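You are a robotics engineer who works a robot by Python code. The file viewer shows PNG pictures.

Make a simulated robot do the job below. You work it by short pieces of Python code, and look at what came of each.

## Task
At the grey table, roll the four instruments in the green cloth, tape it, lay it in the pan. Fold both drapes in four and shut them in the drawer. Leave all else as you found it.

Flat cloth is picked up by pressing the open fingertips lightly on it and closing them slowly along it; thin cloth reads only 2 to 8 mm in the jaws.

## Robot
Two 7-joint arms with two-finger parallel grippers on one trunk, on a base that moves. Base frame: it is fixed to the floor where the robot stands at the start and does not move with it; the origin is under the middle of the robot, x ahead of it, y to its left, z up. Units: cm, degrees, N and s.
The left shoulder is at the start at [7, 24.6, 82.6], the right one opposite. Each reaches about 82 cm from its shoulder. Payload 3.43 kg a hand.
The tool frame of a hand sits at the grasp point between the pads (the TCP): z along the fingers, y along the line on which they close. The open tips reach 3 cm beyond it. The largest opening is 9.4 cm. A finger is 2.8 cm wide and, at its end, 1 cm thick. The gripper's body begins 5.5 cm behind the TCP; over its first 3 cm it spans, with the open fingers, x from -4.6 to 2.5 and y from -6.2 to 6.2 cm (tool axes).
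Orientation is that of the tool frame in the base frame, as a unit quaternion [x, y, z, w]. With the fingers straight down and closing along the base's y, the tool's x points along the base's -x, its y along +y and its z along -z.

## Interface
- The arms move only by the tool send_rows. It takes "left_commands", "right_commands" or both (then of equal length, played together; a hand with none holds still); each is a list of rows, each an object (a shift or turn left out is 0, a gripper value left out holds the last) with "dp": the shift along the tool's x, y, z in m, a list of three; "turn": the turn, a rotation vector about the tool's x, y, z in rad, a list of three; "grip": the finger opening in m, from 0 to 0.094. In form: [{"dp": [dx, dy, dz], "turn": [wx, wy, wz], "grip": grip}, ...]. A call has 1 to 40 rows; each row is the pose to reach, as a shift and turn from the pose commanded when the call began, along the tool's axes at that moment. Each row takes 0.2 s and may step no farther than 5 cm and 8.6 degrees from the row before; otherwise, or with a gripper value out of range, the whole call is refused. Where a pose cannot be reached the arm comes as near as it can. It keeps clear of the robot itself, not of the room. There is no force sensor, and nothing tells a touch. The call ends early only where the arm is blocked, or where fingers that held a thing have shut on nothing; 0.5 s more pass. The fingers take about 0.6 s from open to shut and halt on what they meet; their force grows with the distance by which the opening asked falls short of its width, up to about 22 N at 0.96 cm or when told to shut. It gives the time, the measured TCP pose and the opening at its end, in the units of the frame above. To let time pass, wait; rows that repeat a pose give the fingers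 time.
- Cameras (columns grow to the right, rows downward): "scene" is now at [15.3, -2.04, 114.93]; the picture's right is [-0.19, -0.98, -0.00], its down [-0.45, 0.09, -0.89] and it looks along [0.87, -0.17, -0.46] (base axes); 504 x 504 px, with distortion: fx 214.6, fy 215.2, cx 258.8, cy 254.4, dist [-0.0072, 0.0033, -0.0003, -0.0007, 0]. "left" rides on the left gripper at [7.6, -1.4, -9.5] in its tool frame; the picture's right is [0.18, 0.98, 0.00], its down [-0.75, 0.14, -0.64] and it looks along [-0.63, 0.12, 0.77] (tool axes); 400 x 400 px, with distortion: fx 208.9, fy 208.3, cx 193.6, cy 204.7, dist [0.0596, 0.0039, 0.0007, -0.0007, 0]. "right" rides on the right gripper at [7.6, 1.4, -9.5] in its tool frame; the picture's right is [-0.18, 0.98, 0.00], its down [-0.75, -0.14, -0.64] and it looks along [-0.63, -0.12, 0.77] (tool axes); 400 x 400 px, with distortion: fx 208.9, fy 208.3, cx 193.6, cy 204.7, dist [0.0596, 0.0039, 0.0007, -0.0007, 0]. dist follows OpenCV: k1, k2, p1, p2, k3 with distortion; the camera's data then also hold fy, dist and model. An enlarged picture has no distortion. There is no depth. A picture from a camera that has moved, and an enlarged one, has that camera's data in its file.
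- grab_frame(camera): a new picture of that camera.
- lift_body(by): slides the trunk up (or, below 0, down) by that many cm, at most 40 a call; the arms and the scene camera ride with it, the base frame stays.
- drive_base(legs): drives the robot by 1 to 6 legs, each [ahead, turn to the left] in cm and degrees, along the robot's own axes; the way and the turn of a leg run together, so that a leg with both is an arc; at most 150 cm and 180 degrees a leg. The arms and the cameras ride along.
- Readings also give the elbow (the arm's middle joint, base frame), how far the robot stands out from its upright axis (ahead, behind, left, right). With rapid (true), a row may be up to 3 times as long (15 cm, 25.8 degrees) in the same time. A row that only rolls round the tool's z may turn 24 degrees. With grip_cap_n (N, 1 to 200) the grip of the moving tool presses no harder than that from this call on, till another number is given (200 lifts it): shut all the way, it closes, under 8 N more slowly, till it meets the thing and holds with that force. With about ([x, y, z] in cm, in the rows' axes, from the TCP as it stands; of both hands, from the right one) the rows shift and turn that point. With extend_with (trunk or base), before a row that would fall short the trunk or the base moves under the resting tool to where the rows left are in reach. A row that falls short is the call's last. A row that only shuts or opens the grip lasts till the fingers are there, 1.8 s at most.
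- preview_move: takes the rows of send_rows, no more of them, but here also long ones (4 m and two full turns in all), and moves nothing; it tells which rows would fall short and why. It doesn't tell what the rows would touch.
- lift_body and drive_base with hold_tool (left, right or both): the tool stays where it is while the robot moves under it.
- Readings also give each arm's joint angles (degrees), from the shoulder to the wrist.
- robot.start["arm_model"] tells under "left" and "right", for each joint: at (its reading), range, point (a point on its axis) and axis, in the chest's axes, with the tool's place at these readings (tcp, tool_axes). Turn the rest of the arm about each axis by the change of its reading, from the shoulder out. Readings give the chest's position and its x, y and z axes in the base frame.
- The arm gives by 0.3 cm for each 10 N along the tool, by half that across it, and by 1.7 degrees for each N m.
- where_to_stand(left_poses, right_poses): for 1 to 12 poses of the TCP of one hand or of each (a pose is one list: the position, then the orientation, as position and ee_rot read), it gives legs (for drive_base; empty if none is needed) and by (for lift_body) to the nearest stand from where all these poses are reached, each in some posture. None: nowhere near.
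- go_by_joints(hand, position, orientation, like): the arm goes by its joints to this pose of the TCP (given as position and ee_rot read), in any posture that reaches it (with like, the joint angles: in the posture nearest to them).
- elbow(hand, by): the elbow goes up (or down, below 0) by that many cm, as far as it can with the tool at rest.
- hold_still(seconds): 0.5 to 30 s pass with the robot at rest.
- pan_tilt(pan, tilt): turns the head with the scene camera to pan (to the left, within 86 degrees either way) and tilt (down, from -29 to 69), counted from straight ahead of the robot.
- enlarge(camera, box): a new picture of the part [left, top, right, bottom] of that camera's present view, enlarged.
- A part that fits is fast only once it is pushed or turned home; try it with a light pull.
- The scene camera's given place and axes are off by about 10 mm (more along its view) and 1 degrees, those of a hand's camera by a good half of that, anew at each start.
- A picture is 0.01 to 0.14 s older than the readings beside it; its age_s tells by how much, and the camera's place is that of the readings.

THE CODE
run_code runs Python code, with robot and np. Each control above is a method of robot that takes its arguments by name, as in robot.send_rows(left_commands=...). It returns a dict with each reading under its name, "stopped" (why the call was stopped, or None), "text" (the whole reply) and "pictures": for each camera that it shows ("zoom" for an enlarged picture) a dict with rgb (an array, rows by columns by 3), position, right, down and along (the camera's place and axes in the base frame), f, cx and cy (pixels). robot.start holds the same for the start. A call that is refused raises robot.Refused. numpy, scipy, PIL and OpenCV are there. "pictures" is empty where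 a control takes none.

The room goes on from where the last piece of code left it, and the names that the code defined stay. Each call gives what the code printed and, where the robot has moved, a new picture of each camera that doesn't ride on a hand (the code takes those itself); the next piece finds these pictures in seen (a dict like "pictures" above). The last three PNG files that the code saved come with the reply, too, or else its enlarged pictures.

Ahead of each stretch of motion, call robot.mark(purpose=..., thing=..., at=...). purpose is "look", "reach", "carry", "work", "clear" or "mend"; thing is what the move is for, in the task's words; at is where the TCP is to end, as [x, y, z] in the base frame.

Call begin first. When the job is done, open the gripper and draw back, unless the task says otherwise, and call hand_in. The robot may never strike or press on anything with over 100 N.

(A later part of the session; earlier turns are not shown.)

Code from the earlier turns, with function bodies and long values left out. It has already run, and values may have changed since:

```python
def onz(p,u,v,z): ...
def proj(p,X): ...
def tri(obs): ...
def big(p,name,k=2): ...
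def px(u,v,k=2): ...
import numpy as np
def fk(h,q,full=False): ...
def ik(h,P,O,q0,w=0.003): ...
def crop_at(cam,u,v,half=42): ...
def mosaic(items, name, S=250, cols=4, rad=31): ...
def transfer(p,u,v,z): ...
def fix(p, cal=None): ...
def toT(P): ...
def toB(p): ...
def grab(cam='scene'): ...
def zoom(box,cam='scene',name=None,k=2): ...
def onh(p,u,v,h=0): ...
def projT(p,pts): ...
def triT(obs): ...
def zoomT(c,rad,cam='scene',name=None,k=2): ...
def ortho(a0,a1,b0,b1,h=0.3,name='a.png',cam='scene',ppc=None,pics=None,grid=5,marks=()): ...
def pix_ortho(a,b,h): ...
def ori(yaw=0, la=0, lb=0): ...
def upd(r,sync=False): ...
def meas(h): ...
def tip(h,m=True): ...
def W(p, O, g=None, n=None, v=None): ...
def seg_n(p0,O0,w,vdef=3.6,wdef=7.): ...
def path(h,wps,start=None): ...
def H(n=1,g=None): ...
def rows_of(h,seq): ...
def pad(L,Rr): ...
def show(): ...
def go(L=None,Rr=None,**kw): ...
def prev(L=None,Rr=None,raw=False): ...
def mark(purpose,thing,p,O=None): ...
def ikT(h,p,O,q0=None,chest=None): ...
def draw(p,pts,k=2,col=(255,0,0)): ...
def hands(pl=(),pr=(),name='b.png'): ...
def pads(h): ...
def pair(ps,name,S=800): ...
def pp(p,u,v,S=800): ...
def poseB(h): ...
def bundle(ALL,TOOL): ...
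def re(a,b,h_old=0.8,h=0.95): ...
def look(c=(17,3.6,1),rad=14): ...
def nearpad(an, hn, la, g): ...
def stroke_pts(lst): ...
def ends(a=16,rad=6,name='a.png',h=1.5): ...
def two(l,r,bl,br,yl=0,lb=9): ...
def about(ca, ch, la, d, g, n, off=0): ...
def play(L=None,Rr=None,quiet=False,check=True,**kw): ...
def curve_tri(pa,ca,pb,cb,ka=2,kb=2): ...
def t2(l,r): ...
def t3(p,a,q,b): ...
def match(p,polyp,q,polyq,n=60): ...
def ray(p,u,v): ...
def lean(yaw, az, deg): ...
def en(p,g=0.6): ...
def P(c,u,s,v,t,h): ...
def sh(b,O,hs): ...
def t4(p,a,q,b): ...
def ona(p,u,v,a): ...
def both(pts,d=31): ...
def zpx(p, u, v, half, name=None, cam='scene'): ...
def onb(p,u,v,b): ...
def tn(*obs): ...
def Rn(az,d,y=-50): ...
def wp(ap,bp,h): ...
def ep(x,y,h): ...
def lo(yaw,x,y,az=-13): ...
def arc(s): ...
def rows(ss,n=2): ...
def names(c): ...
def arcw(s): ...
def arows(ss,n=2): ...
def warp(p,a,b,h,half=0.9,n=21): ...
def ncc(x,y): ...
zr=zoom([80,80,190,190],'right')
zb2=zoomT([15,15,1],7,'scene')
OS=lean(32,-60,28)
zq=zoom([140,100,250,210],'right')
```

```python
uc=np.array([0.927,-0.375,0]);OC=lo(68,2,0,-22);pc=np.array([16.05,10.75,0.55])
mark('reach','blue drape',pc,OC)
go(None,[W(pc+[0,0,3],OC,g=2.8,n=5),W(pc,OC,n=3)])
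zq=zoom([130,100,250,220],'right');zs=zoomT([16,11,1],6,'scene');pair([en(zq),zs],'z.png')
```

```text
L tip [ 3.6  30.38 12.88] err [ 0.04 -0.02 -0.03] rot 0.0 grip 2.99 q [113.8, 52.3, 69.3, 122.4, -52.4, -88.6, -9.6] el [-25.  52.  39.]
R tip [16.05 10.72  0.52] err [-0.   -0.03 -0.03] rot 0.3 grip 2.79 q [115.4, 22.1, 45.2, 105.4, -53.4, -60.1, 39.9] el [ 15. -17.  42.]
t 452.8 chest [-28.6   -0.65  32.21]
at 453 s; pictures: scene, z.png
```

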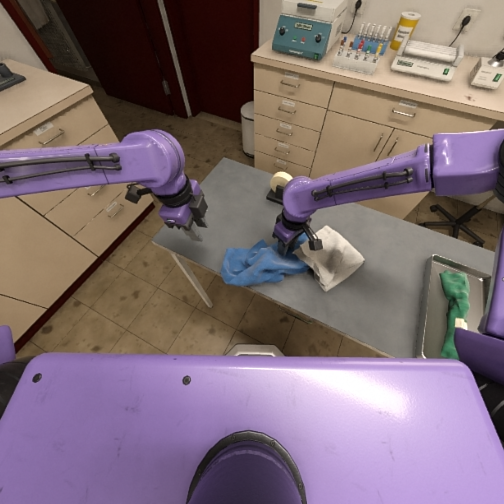

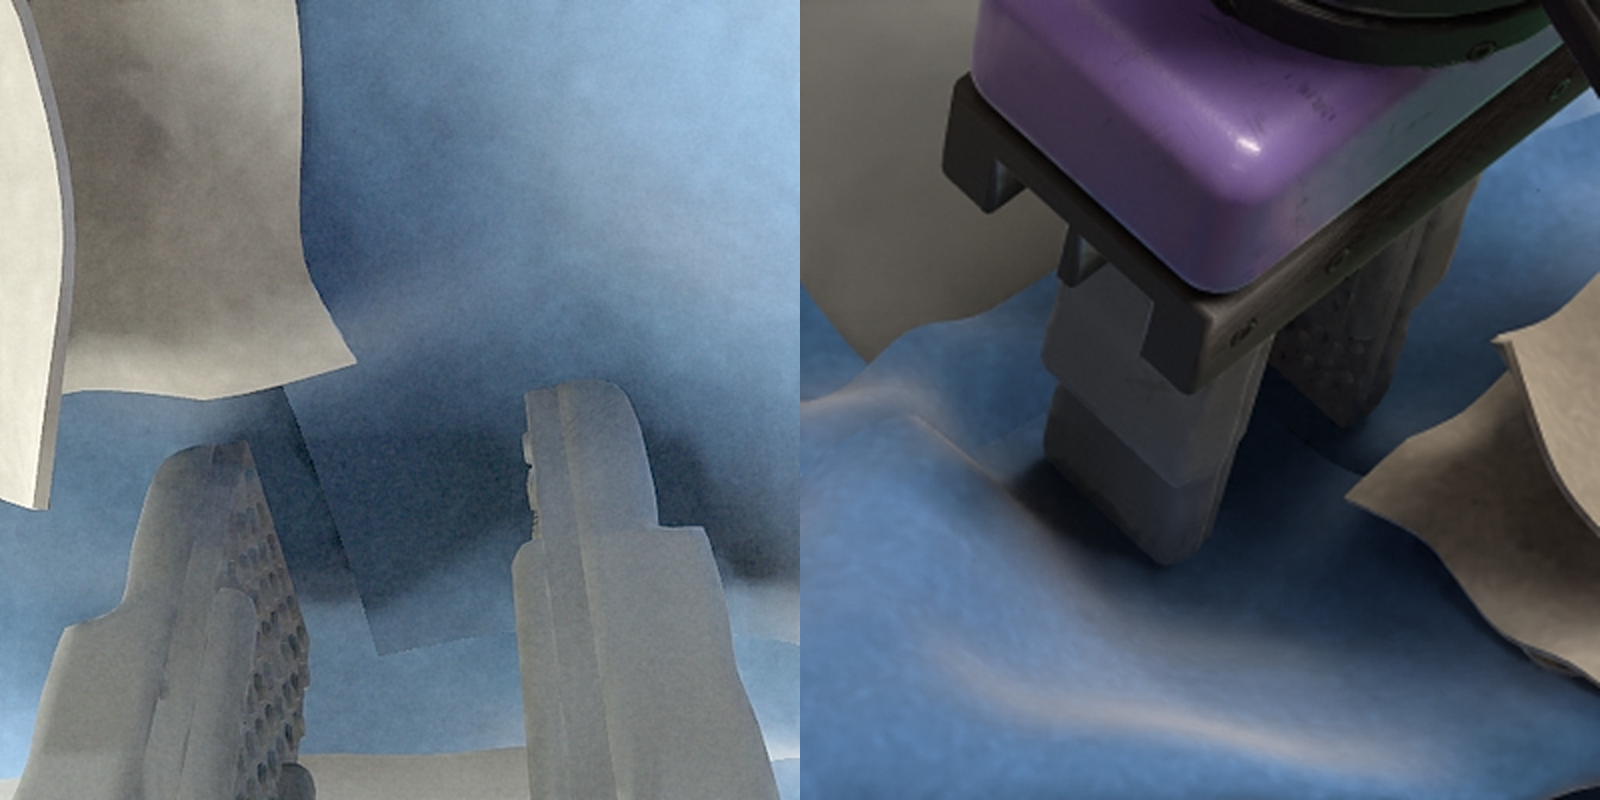

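```python
pc2=pc+[0,0,-0.22]
try: go(None,[W(pc2,OC,n=1),W(pc2-0.7*uc,OC,g=0,n=8),H(2)])
except Exception as e: print('EXC',e)
zq=zoom([140,110,240,210],'right');zs=zoomT([16,11,1],6,'scene');pair([en(zq),zs],'z.png')
```

```text
L tip [ 3.6  30.38 12.9 ] err [ 0.04 -0.02 -0.01] rot 0.2 grip 2.99 q [113.8, 52.3, 69.3, 122.4, -52.3, -88.7, -9.6] el [-25.  52.  39.]
R tip [15.46 11.03  0.32] err [ 0.06  0.02 -0.01] rot 0.3 grip 0.0 q [115.5, 21.0, 45.0, 105.7, -53.5, -59.5, 40.7] el [ 15. -16.  42.]
t 470.8 chest [-28.6   -0.64  32.19]
at 471 s; pictures: scene, z.png
```

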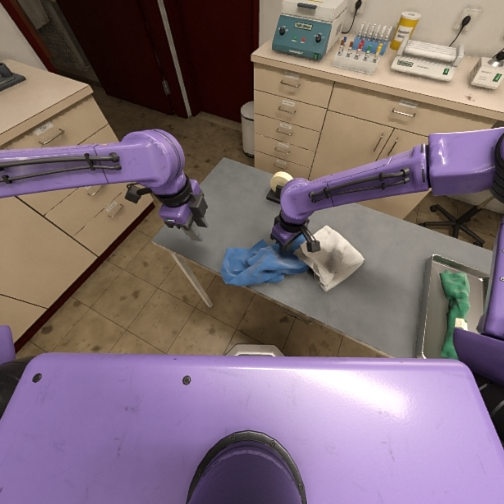

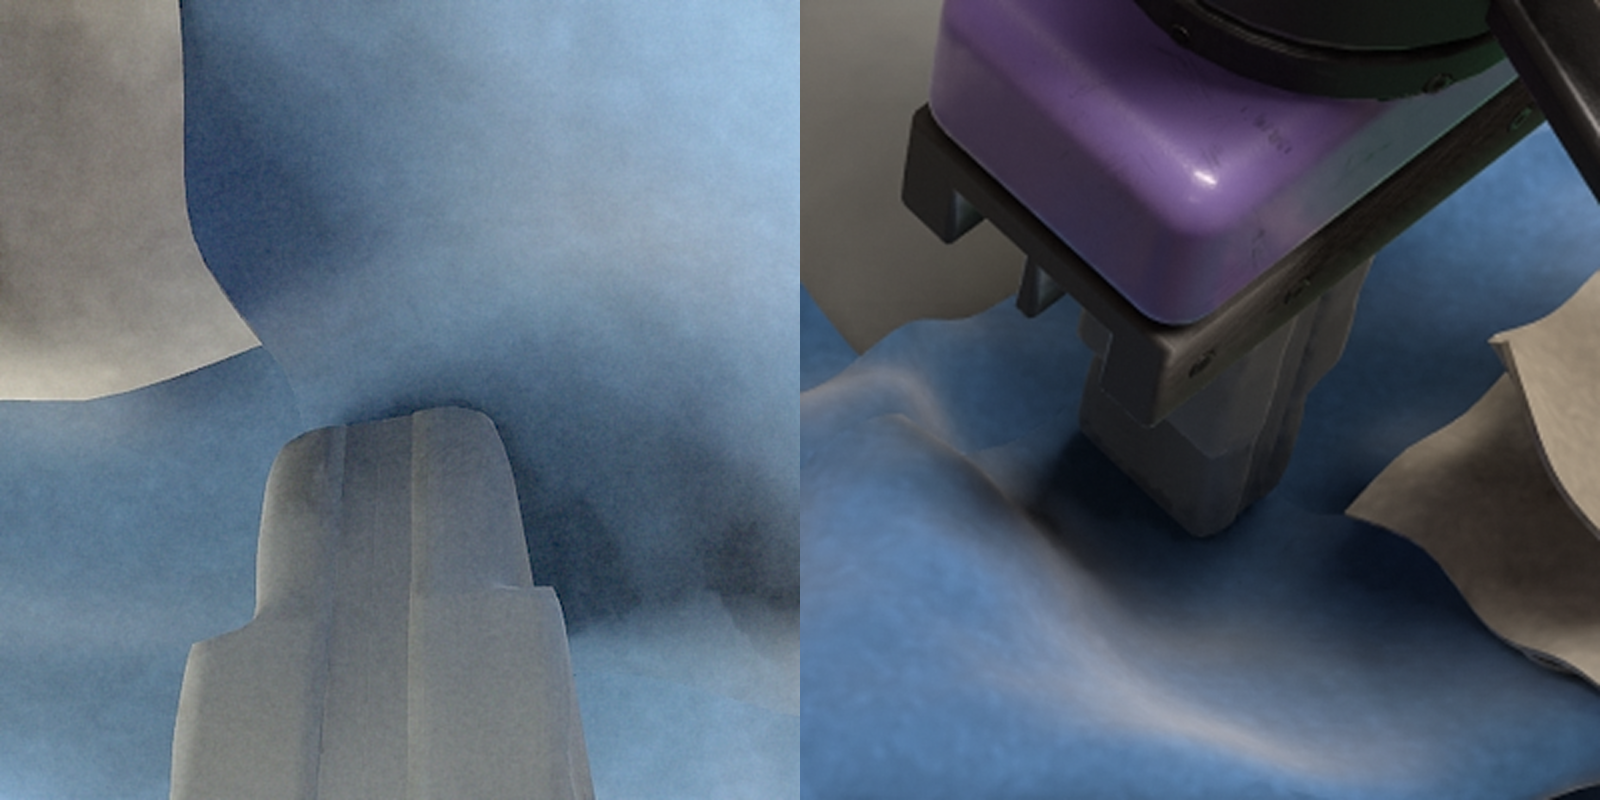

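```python
mark('mend','blue drape',pc,OC)
go(None,[W(pc2-0.7*uc+[0,0,0.7],OC,n=1),W(pc+[0,0,1.3]-0.2*uc,OC,g=2.8,n=3)])
zq=zoom([130,100,250,220],'right');zs=zoomT([15,12,1],6,'scene');pair([en(zq),zs],'z.png');print(np.round(pads('right'),2))
```

```text
L tip [ 3.59 30.38 12.91] err [ 0.03 -0.02 -0.  ] rot 0.2 grip 2.99 q [113.8, 52.3, 69.3, 122.4, -52.3, -88.7, -9.6] el [-25.  52.  39.]
R tip [15.87 10.77  1.85] err [ 0.01 -0.05  0.  ] rot 0.3 grip 2.79 q [117.5, 22.2, 45.3, 106.3, -51.4, -61.1, 39.8] el [ 15. -17.  43.]
t 472.0 chest [-28.62  -0.64  32.19]
[[17.69 11.54  1.8 ]
 [15.11 12.6   1.91]
 [16.64  8.95  1.8 ]
 [14.05 10.    1.9 ]]
at 472 s; pictures: scene, z.png
```

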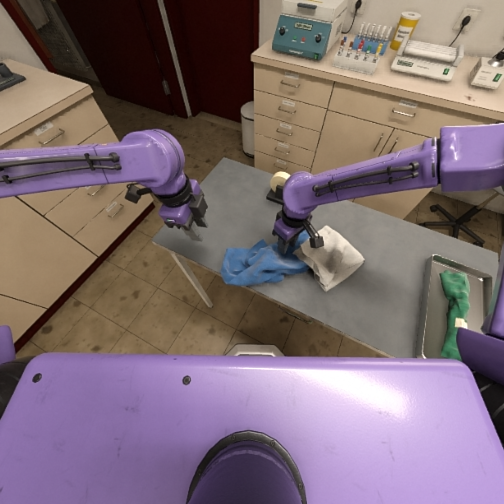

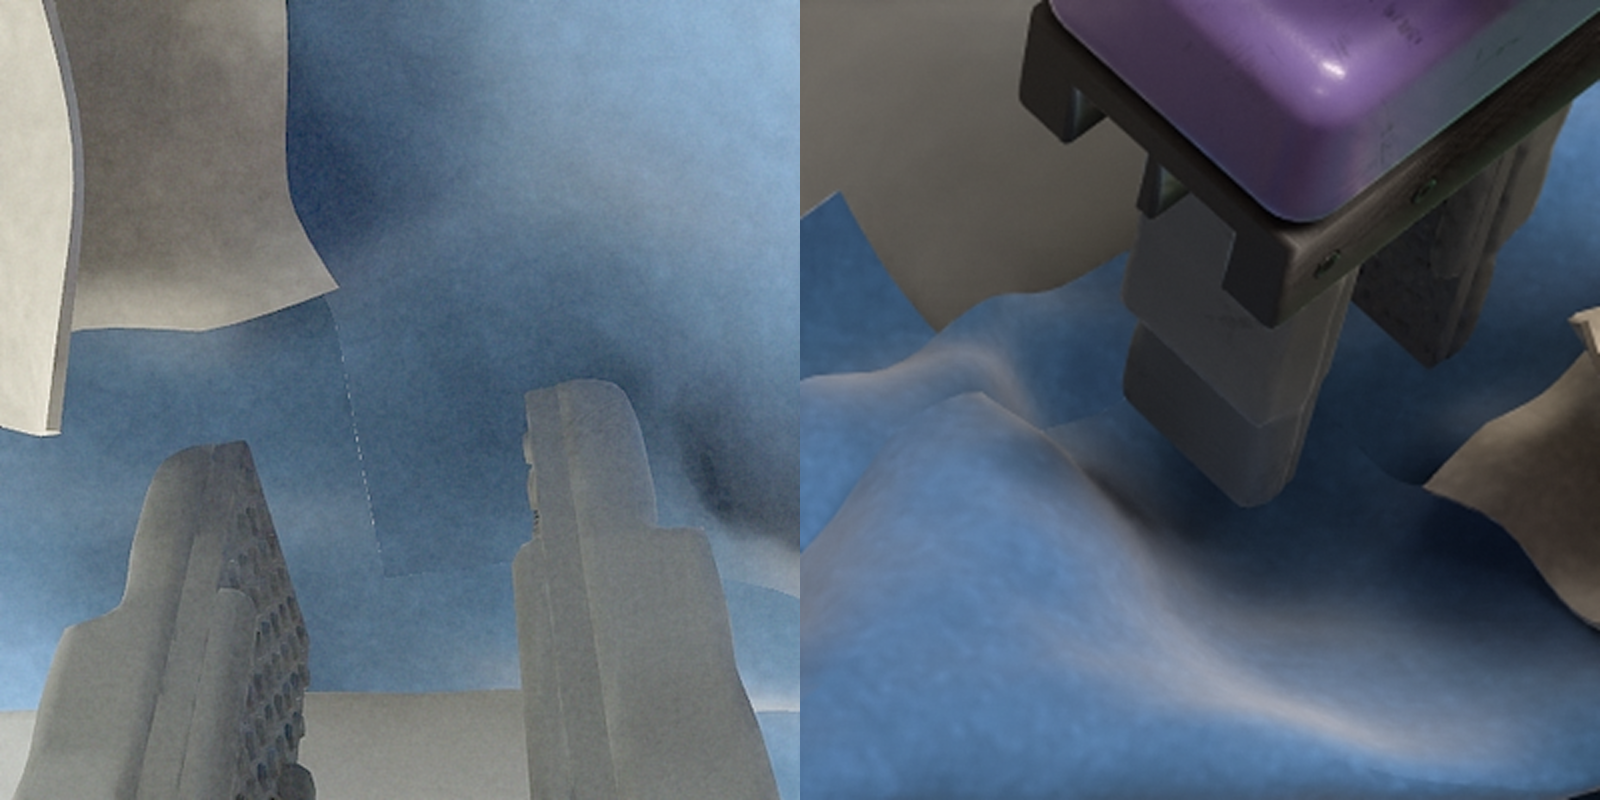

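```python
e1=onh(zq,*pp(zq,340,345),0.35);e2=onh(zq,*pp(zq,385,575),0.35);print(e1,e2,onh(zq,*pp(zq,510,562),0.35))
d=(e2-e1)/np.linalg.norm(e2-e1);uc=np.array([d[1],-d[0],0]);az=np.degrees(np.arctan2(uc[1],uc[0]));print(az)
OC=lo(az+90,2,0,az);pc=e2-1.45*d+(0.25-1.35)*uc;pc[2]=-0.03;print(pc)
try: go(None,[W(pc+[0,0,0.6],OC,g=2.7,n=2),W(pc,OC,n=2),W(pc+0.95*uc,OC,g=0,n=7),H(2)])
except Exception as e: print('EXC',e)
zq=zoom([140,110,240,210],'right');zs=zoomT([16,11,1],6,'scene');pair([en(zq),zs],'z.png')
```

```text
[15.72  9.14  0.35] [17.07 12.03  0.35] [15.65 12.76  0.35]
-25.041362775965904
[15.46 11.18 -0.03]
L tip [ 3.57 30.38 12.91] err [ 0.01 -0.03 -0.  ] rot 0.2 grip 2.99 q [113.8, 52.3, 69.3, 122.4, -52.5, -88.6, -9.6] el [-25.  52.  39.]
R tip [16.34 10.81  0.14] err [0.02 0.03 0.17] rot 0.1 grip 0.0 q [115.2, 21.2, 44.4, 104.6, -53.6, -59.2, 42.4] el [ 15. -16.  42.]
t 474.6 chest [-28.63  -0.66  32.26]
at 475 s; pictures: scene, z.png
```

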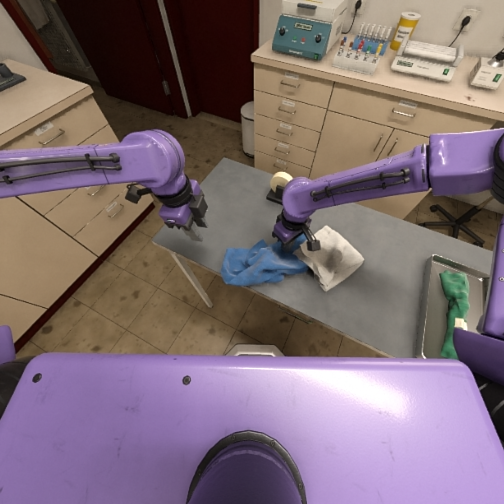

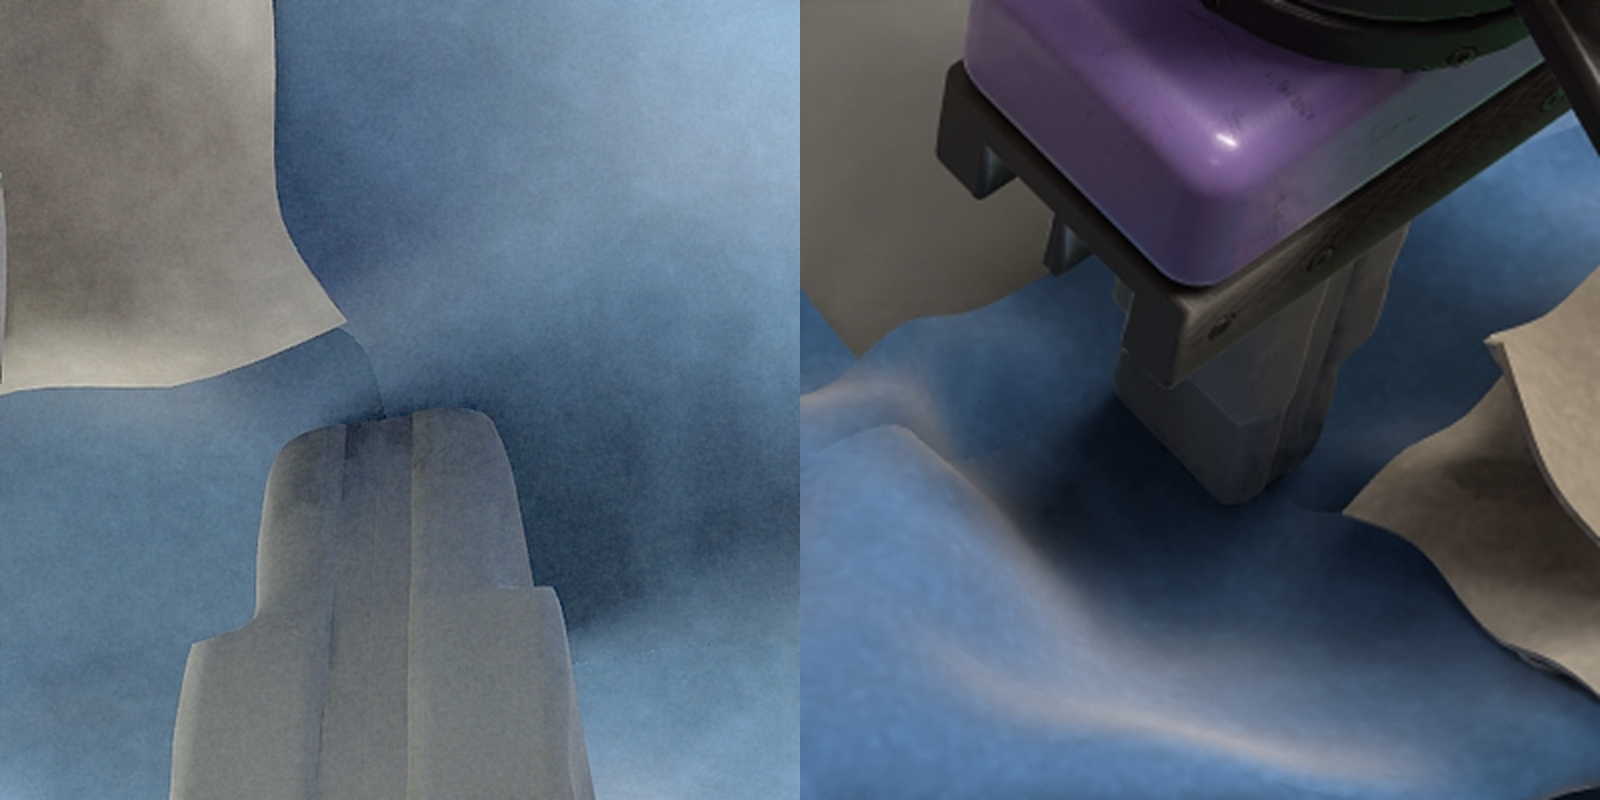

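```python
OC=lean(152,62,32)
mark('mend','blue drape',[14.3,13.4,1.2],OC)
cur=tip('right')
go(None,[W(pc+0.95*uc+[0,0,1.5],lo(az+90,2,0,az),n=2),W([15.6,13.5,4.5],lean(110,62,16),g=2.8,n=6),W([15.4,15.6,4.2],OC,n=6)])
zq=zoom([110,80,270,240],'right');zs=zoomT([14,13,1],6,'scene');pair([en(zq),zs],'z.png');print(np.round(pads('right'),2))
```

```text
L tip [ 3.6  30.37 12.91] err [ 0.04 -0.03  0.  ] rot 0.0 grip 2.99 q [113.9, 52.3, 69.3, 122.4, -52.3, -88.7, -9.6] el [-25.  52.  39.]
R tip [15.42 15.55  4.19] err [ 0.02 -0.05 -0.01] rot 0.3 grip 2.79 q [95.9, -0.4, 62.3, 60.9, -17.5, -124.1, -31.7] el [13. -5. 34.]
t 478.1 chest [-28.6   -0.65  32.19]
[[14.63 17.21  3.47]
 [13.67 15.04  4.95]
 [17.18 16.05  3.42]
 [16.22 13.88  4.9 ]]
at 478 s; pictures: scene, z.png
```

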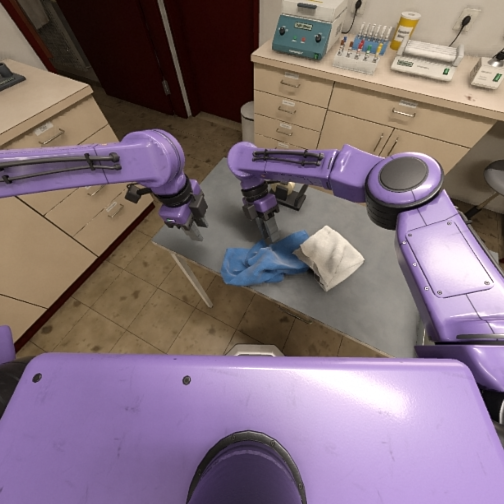

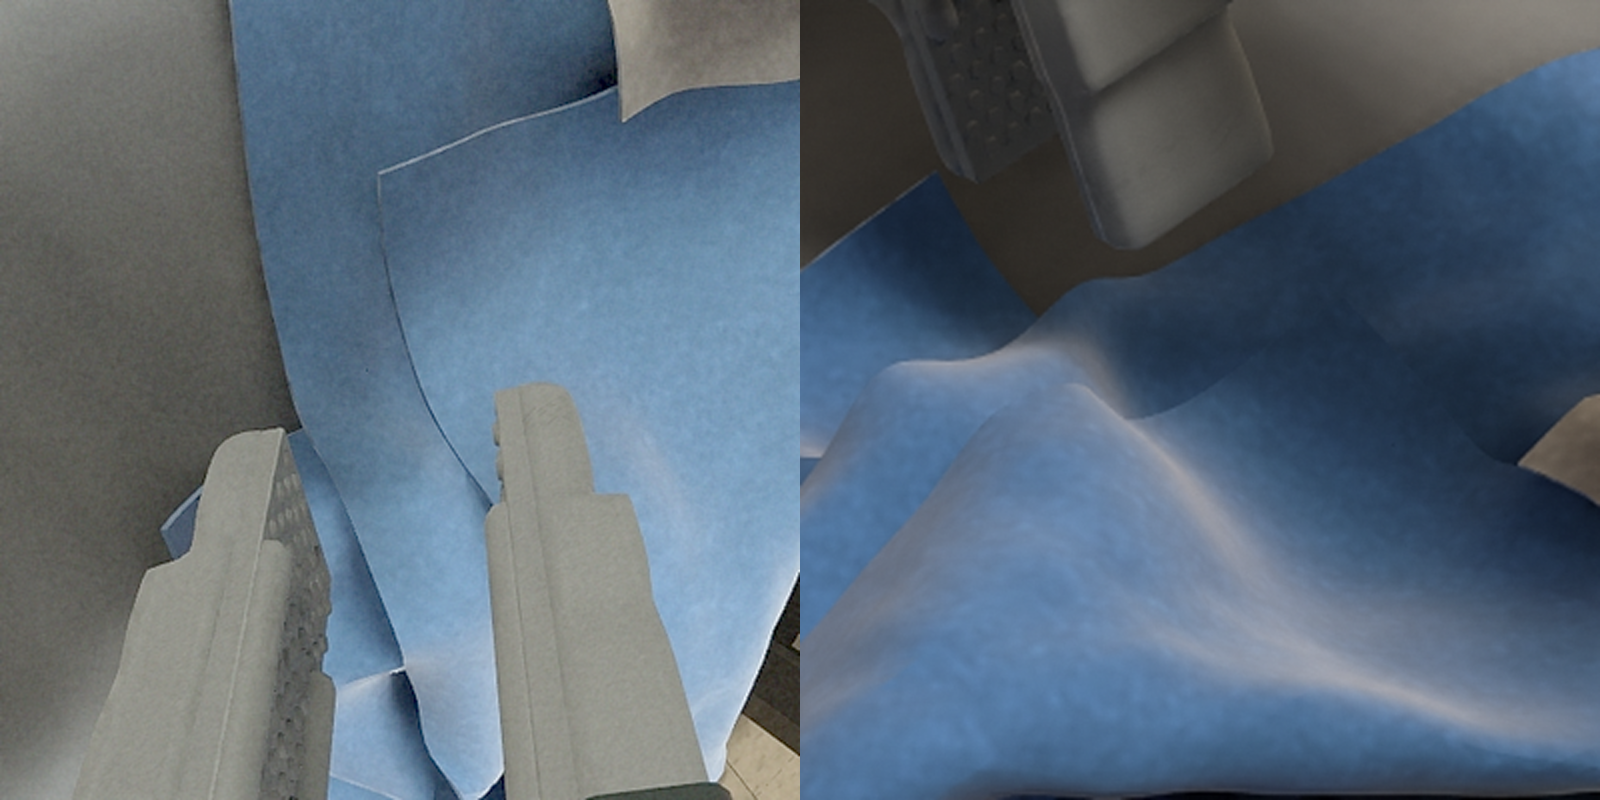

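```python
def ctri(p,polyp,q,polyq,hs=np.arange(-0.5,5,0.05)):
    # for each point of polyp (tile px), height at which it lies on polyq
    Q=np.array([pp(q,*u) for u in polyq],float);Q=np.concatenate([np.linspace(Q[i],Q[i+1],30) for i in range(len(Q)-1)])
    for u in polyp:
        best=None
        for h in hs:
            X=onh(p,*pp(p,*u),h);w=np.array(projT(q,X)).ravel()[:2];d=np.min(np.linalg.norm(Q-w,axis=1))
            if best is None or d<best[0]: best=(d,X)
        print(u,best[1].round(2),round(best[0],1))
zs=zoomT([15,13,1],4,'scene');pair([en(zs)],'z2.png')
S2=zoomT([14,13,1],6,'scene')
ctri(zq,[(380,175),(385,250),(400,320),(418,378),(440,425),(490,500)],S2,[(510,275),(470,335),(430,372),(380,402),(335,418),(305,405),(275,383),(230,395),(150,460)])
ctri(zq,[(250,200),(268,300),(290,395),(325,470),(360,560),(405,665)],S2,[(700,90),(600,143),(450,228),(340,275),(285,282),(240,315),(190,355),(90,365),(30,450)])
```

```text
(380, 175) [17.26 12.19  0.75] 19.4
(385, 250) [16.13 12.76  0.5 ] 0.3
(400, 320) [14.88 13.24  0.35] 0.8
(418, 378) [13.92 13.68  0.6 ] 0.9
(440, 425) [13.26 14.01  1.15] 0.5
(490, 500) [12.49 14.45  2.65] 1.1
(250, 200) [18.12 13.87 -0.1 ] 1.1
(268, 300) [16.81 14.72  0.05] 0.4
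(290, 395) [15.59 15.57  0.55] 0.3
(325, 470) [14.29 16.06  0.95] 0.4
(360, 560) [12.75 16.79  1.5 ] 1.0
(405, 665) [10.34 17.68  1.85] 1.8
at 478 s; pictures: z2.png
```

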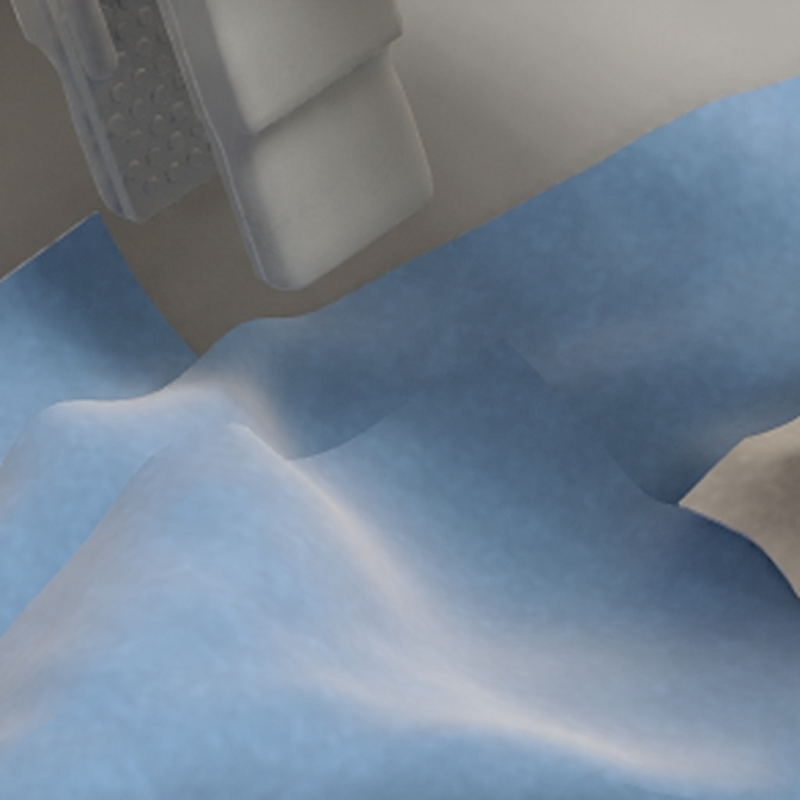

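```python
uc=np.array([np.cos(np.radians(66)),np.sin(np.radians(66)),0]);OC=lean(156,66,4.5)
pc=np.array([15.95,12.85,0])-1.0*uc;pc[2]=-0.1
try: go(None,[W(pc+[0,0,1.6],OC,n=6),W(pc,OC,n=3),W(pc-1.2*uc+[0,0,-0.04],OC,g=0,n=8),H(2)])
except Exception as e: print('EXC',e)
zq=zoom([140,110,240,210],'right');zs=zoomT([16,11,1],6,'scene');pair([en(zq),zs],'z.png')
```

```text
L tip [ 3.55 30.39 12.93] err [-0.02 -0.01  0.02] rot 0.2 grip 2.99 q [113.8, 52.3, 69.3, 122.4, -52.4, -88.6, -9.6] el [-25.  52.  39.]
R tip [15.07 10.92  0.13] err [0.02 0.08 0.27] rot 0.5 grip 0.0 q [95.9, 29.3, 67.0, 103.0, -61.6, -86.4, -33.5] el [ 17. -19.  34.]
t 482.0 chest [-28.68  -0.65  32.24]
at 482 s; pictures: scene, z.png
```

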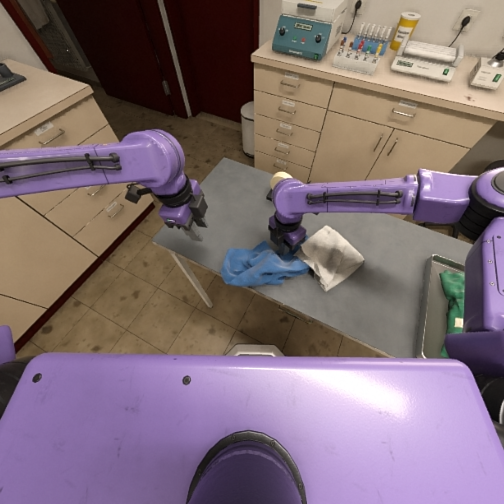

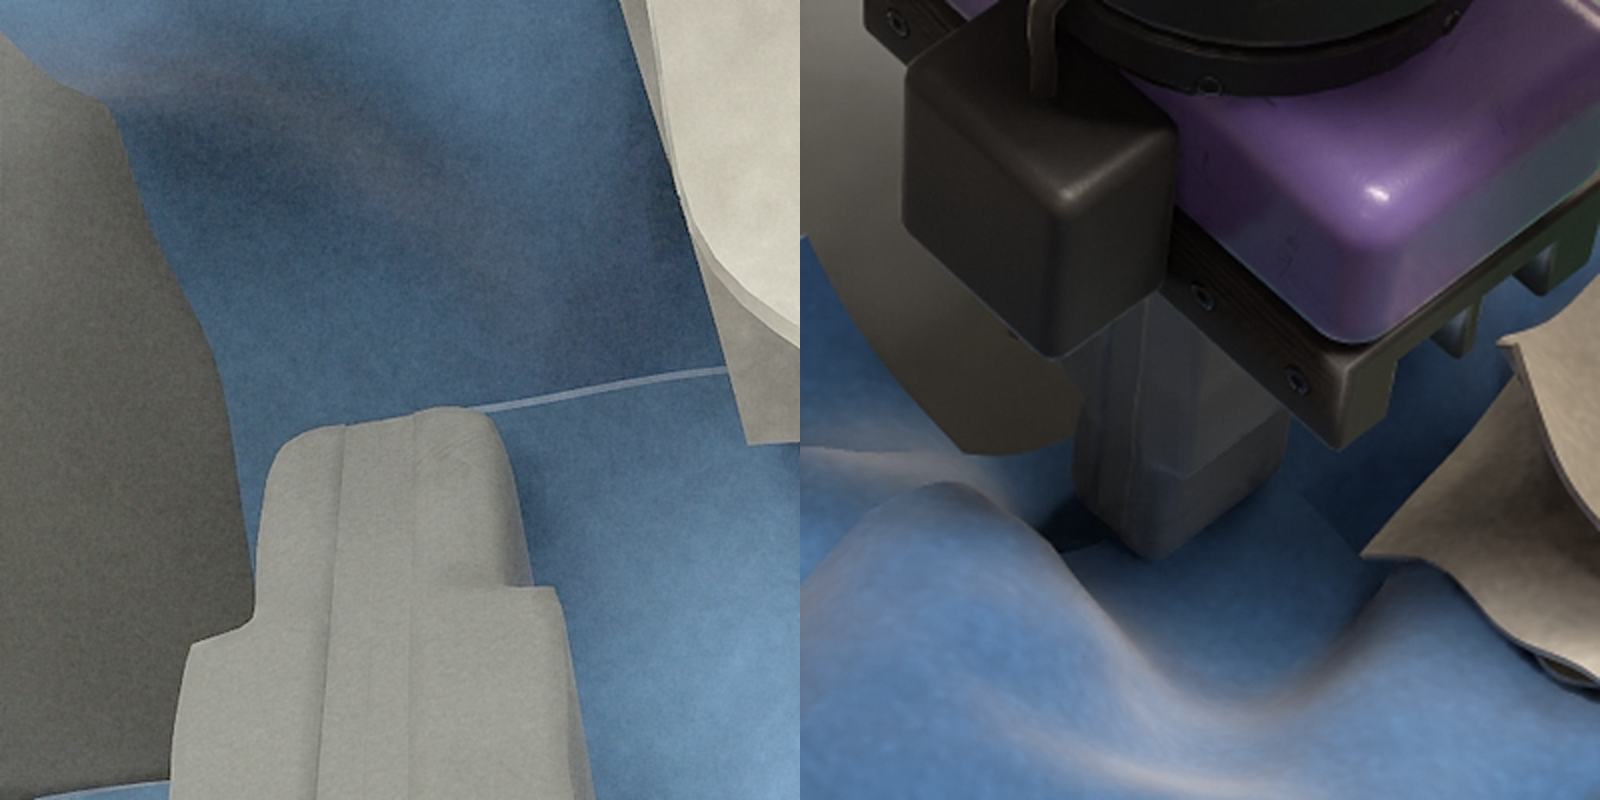

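```python
OC=lo(82,0,0,0)
mark('mend','blue drape',[12.4,12.6,1.5],OC)
go(None,[W(pc-1.2*uc+[0,0,1.8],lean(156,66,4.5),n=2),W([13.5,12,6],lo(120,0,0,0),g=3.6,n=5),W([12.3,12.5,6],OC,n=5)])
zq=zoom([110,80,270,240],'right');S2=zoomT([13,13,1.5],6,'scene');pair([en(zq),S2],'z.png');print(np.round(pads('right'),2))
```

```text
L tip [ 3.59 30.39 12.92] err [ 0.02 -0.02  0.01] rot 0.0 grip 2.99 q [113.9, 52.3, 69.3, 122.4, -52.3, -88.7, -9.6] el [-25.  52.  39.]
R tip [12.28 12.52  5.99] err [-0.02  0.02 -0.01] rot 0.4 grip 3.59 q [113.6, 25.3, 59.2, 110.9, -54.5, -76.2, 41.8] el [ 16. -18.  42.]
t 485.0 chest [-28.63  -0.63  32.17]
[[14.26 13.64  6.  ]
 [10.7  14.16  5.99]
 [13.85 10.87  5.99]
 [10.3  11.39  5.98]]
at 485 s; pictures: scene, z.png
```

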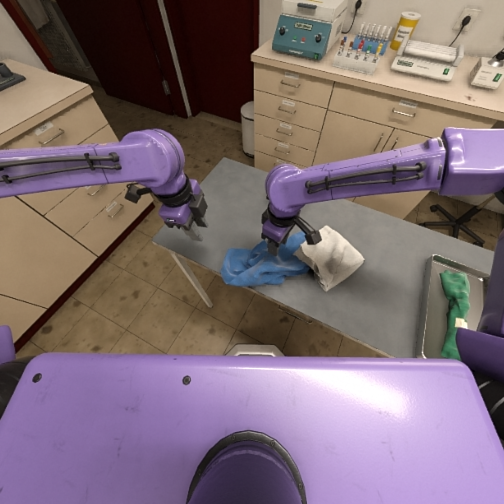

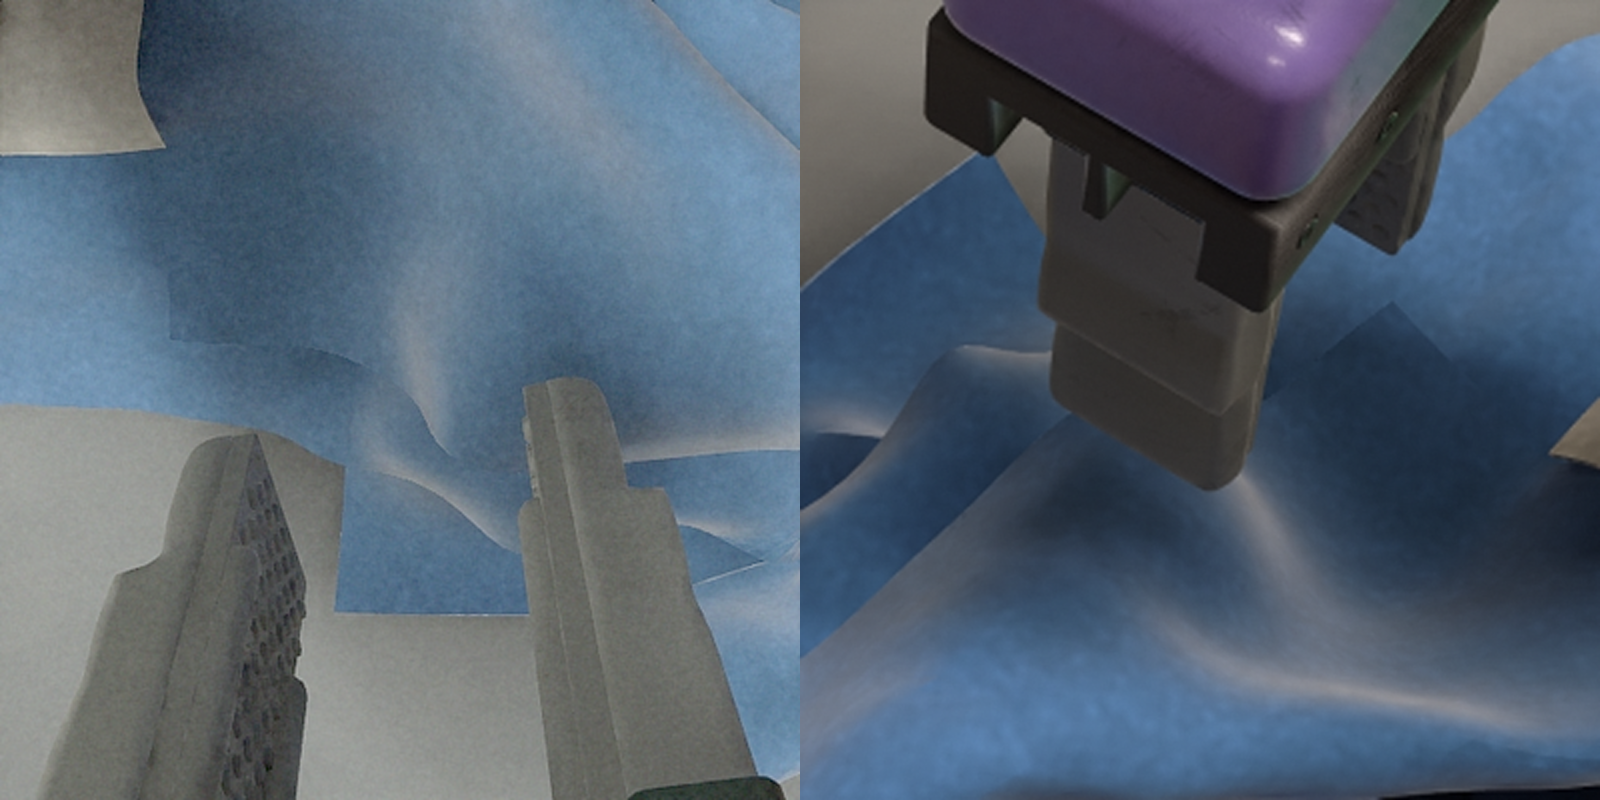

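```python
print('C2',t4(zq,(170,338),S2,(593,302)))
for u,h in [((445,452),2.4),((420,330),1.8),((415,270),1.6),((330,352),0.6),((400,385),1.3),((600,460),2.2),((520,100),2),((375,470),1.2)]:
    print(u,onh(zq,*pp(zq,*u),h).round(2))
ortho(4,24,2,22,1.2,'o.png');
```

```text
C2 (array([16.76, 11.36,  0.08]), [0.01, 0.01])
(445, 452) [12.14 14.14  2.4 ]
(420, 330) [11.89 12.02  1.8 ]
(415, 270) [11.65 11.06  1.6 ]
(330, 352) [13.83 12.41  0.6 ]
(400, 385) [12.67 13.14  1.3 ]
(600, 460) [ 9.51 15.36  2.2 ]
(520, 100) [9.25 8.96 2.  ]
(375, 470) [13.79 14.78  1.2 ]
o.png: a=24-y/50.00, b=22-x/50.00
at 485 s; pictures: o.png
```

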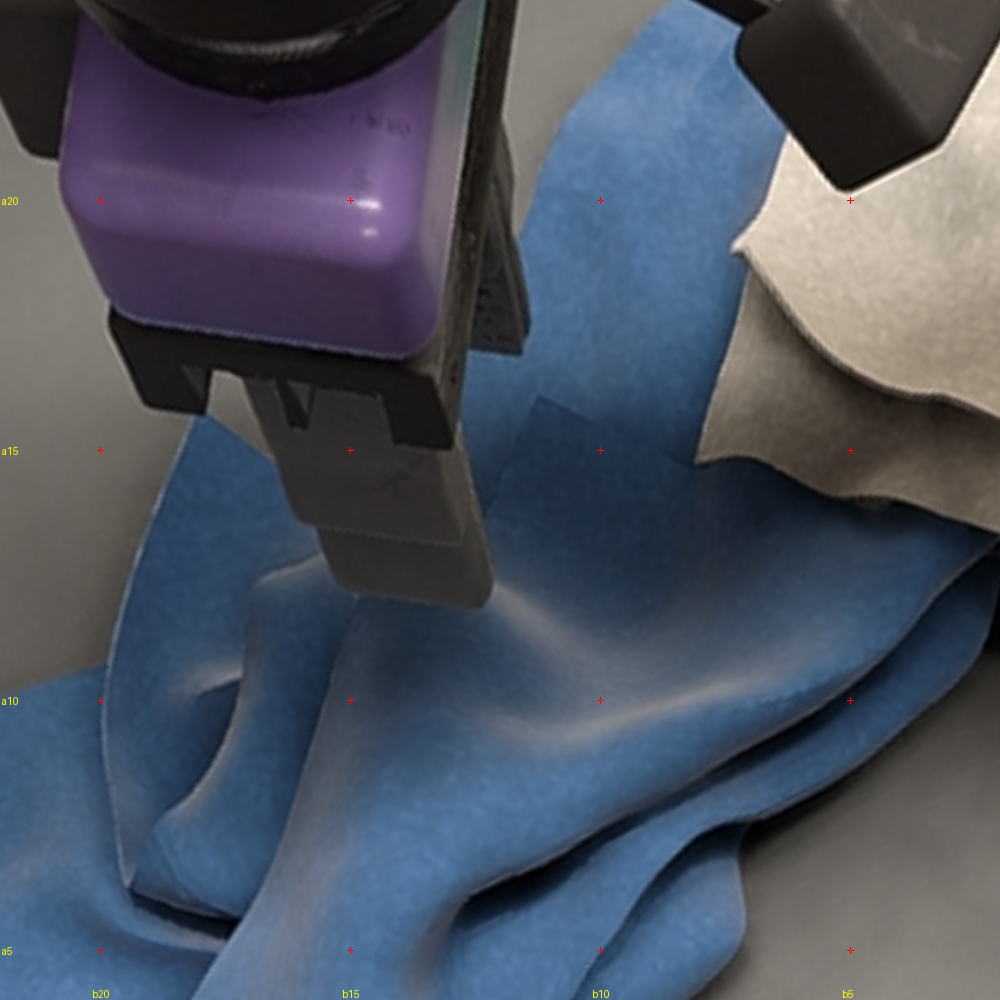

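```python
OC=lo(80,4,0,0);uc=np.array([0.985,-0.174,0]);pc=np.array([11.65,13.1,1.15])
try: go(None,[W(pc+[0,0,2],OC,g=4.2,n=2),W(pc,OC,n=2),W(pc-0.7*uc,OC,g=0,n=6),H(1)])
except Exception as e: print('EXC',e)
zq=zoom([110,80,270,240],'right');S2=zoomT([13,13,1.5],6,'scene');pair([en(zq),S2],'z.png')
```

```text
L tip [ 3.59 30.38 12.91] err [ 0.03 -0.03  0.  ] rot 0.0 grip 2.99 q [113.9, 52.3, 69.3, 122.4, -52.3, -88.7, -9.6] el [-25.  52.  39.]
R tip [10.96 13.18  1.2 ] err [-0.   -0.04  0.05] rot 0.2 grip 0.77 q [106.9, 22.6, 57.7, 107.1, -56.8, -71.6, 40.9] el [ 16. -16.  39.]
t 487.4 chest [-28.62  -0.65  32.17]
at 487 s; pictures: scene, z.png
```

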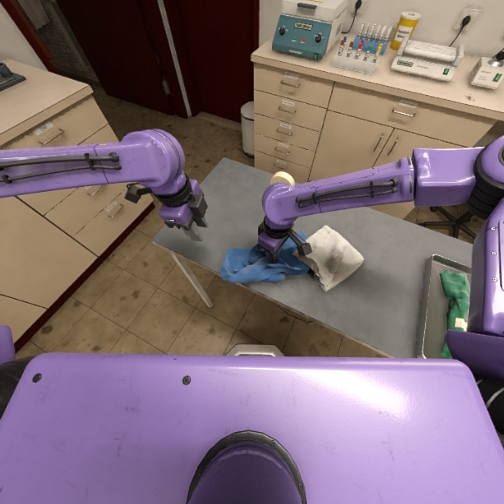

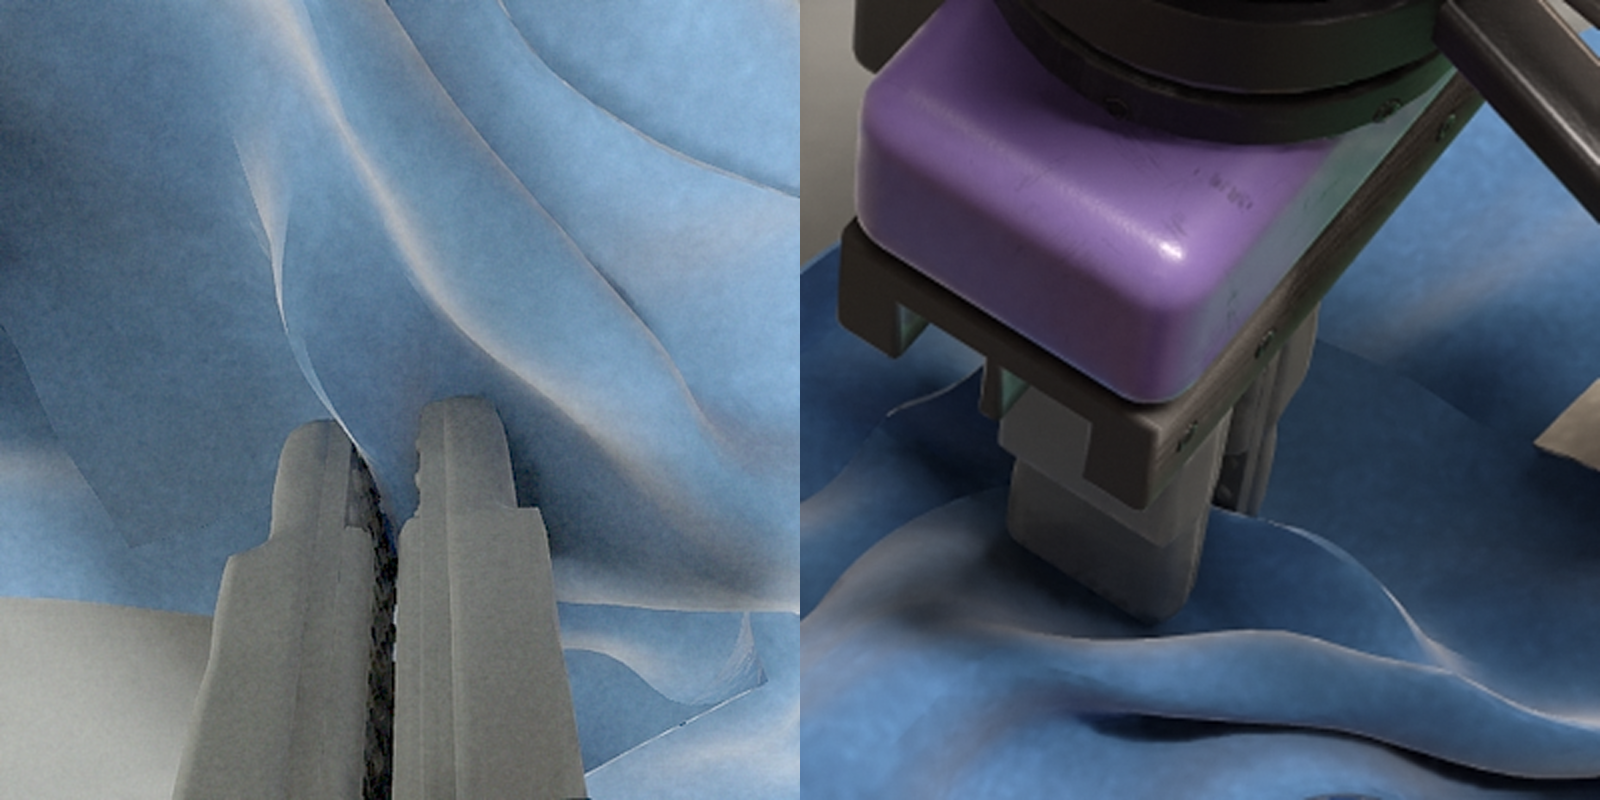

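```python
mark('work','blue drape',[3,6,7],OC)
try: go(None,[W([10.3,12.9,3.5],OC,n=3),W([8.8,12.2,6.5],OC,n=3)])
except Exception as e: print('EXC',e)
pl,pr=hands(name='b.png');z1=zoomT([11,13,3],14,'scene','z1.png')
```

```text
L tip [ 3.58 30.38 12.91] err [ 0.02 -0.03 -0.  ] rot 0.2 grip 2.99 q [113.8, 52.3, 69.3, 122.4, -52.3, -88.6, -9.6] el [-25.  52.  39.]
R tip [ 8.82 12.14  6.53] err [ 0.02 -0.06  0.03] rot 0.2 grip 0.42 q [114.4, 25.4, 60.0, 114.1, -50.7, -75.2, 44.4] el [ 16. -18.  42.]
t 489.0 chest [-28.62  -0.64  32.21]
at 489 s; pictures: scene, b.png, z1.png
```

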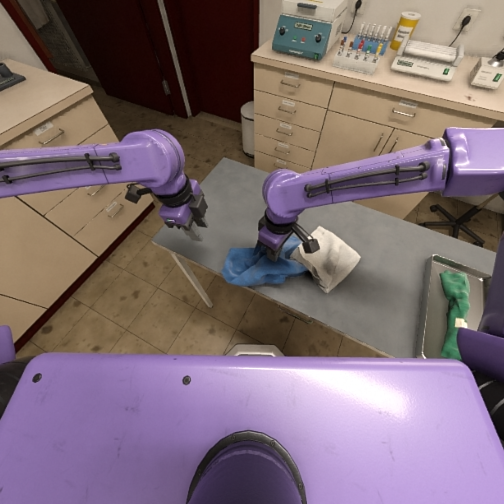

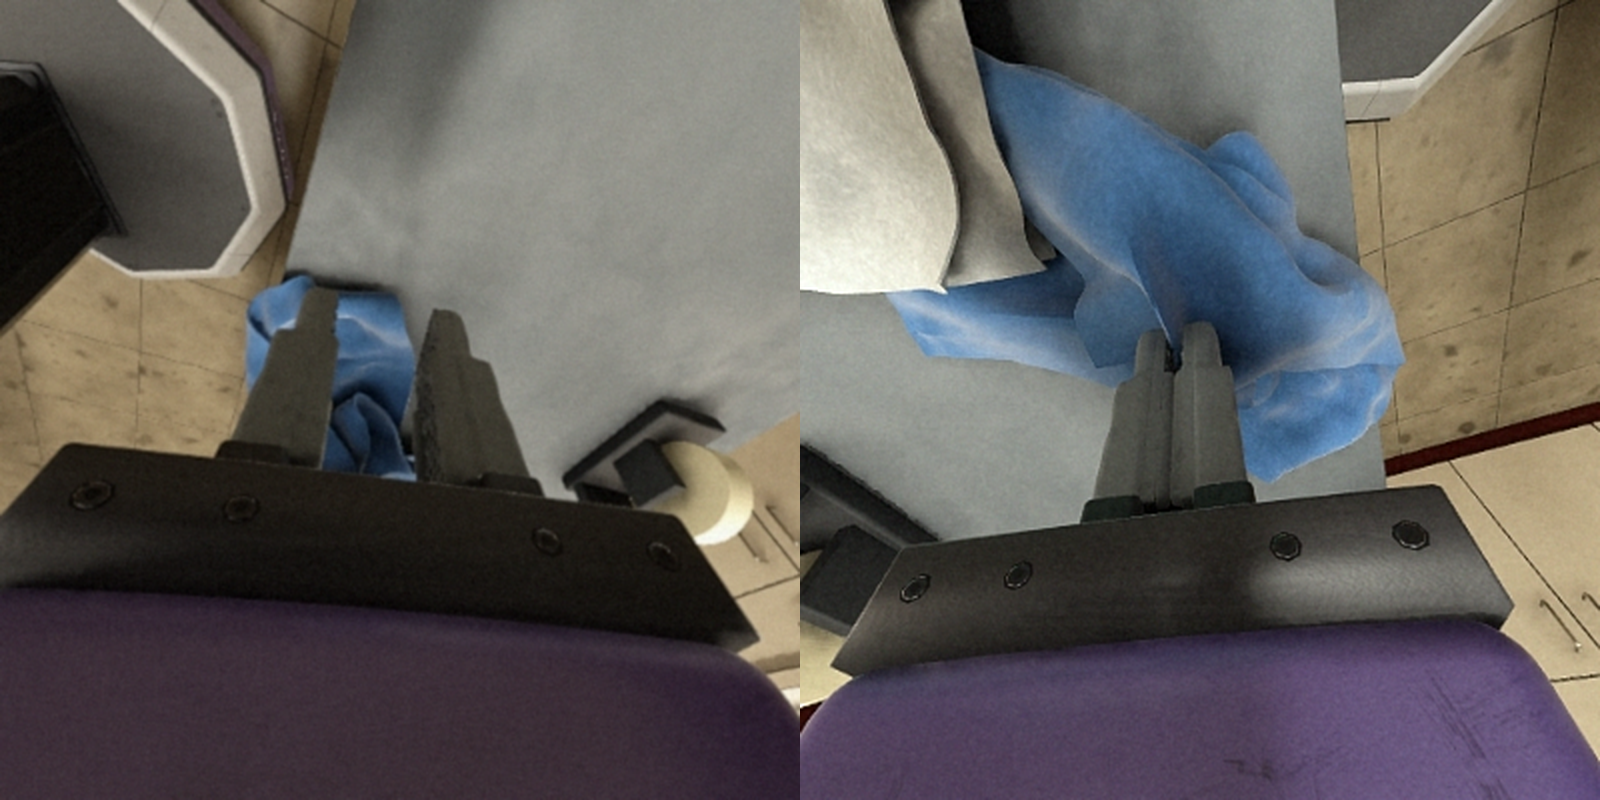

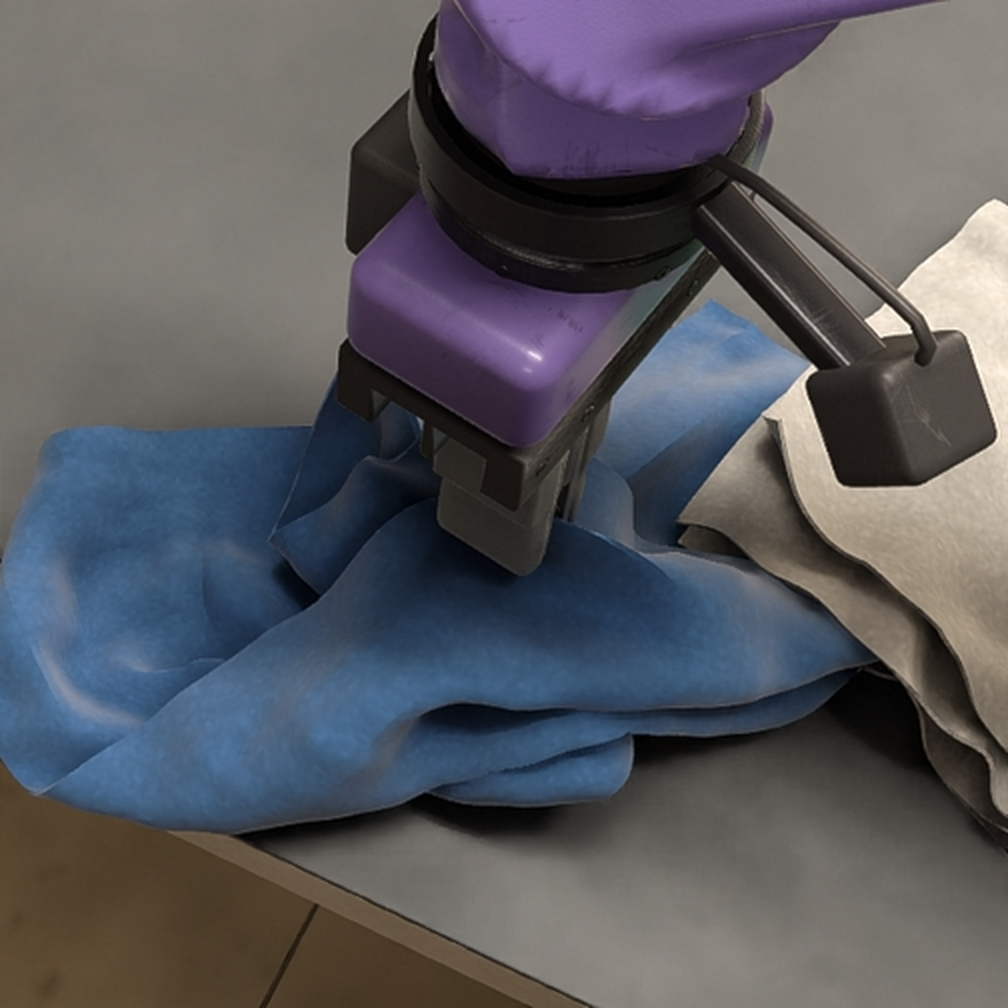

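```python
zq=zoom([60,60,240,240],'right');zl=zoom([120,130,230,240],'left');pair([en(zq),en(zl)],'z.png')
ortho(-4,30,-14,30,1.0,'o.png');
```

```text
o.png: a=30-y/29.41, b=30-x/29.41
at 489 s; pictures: z.png, o.png
```

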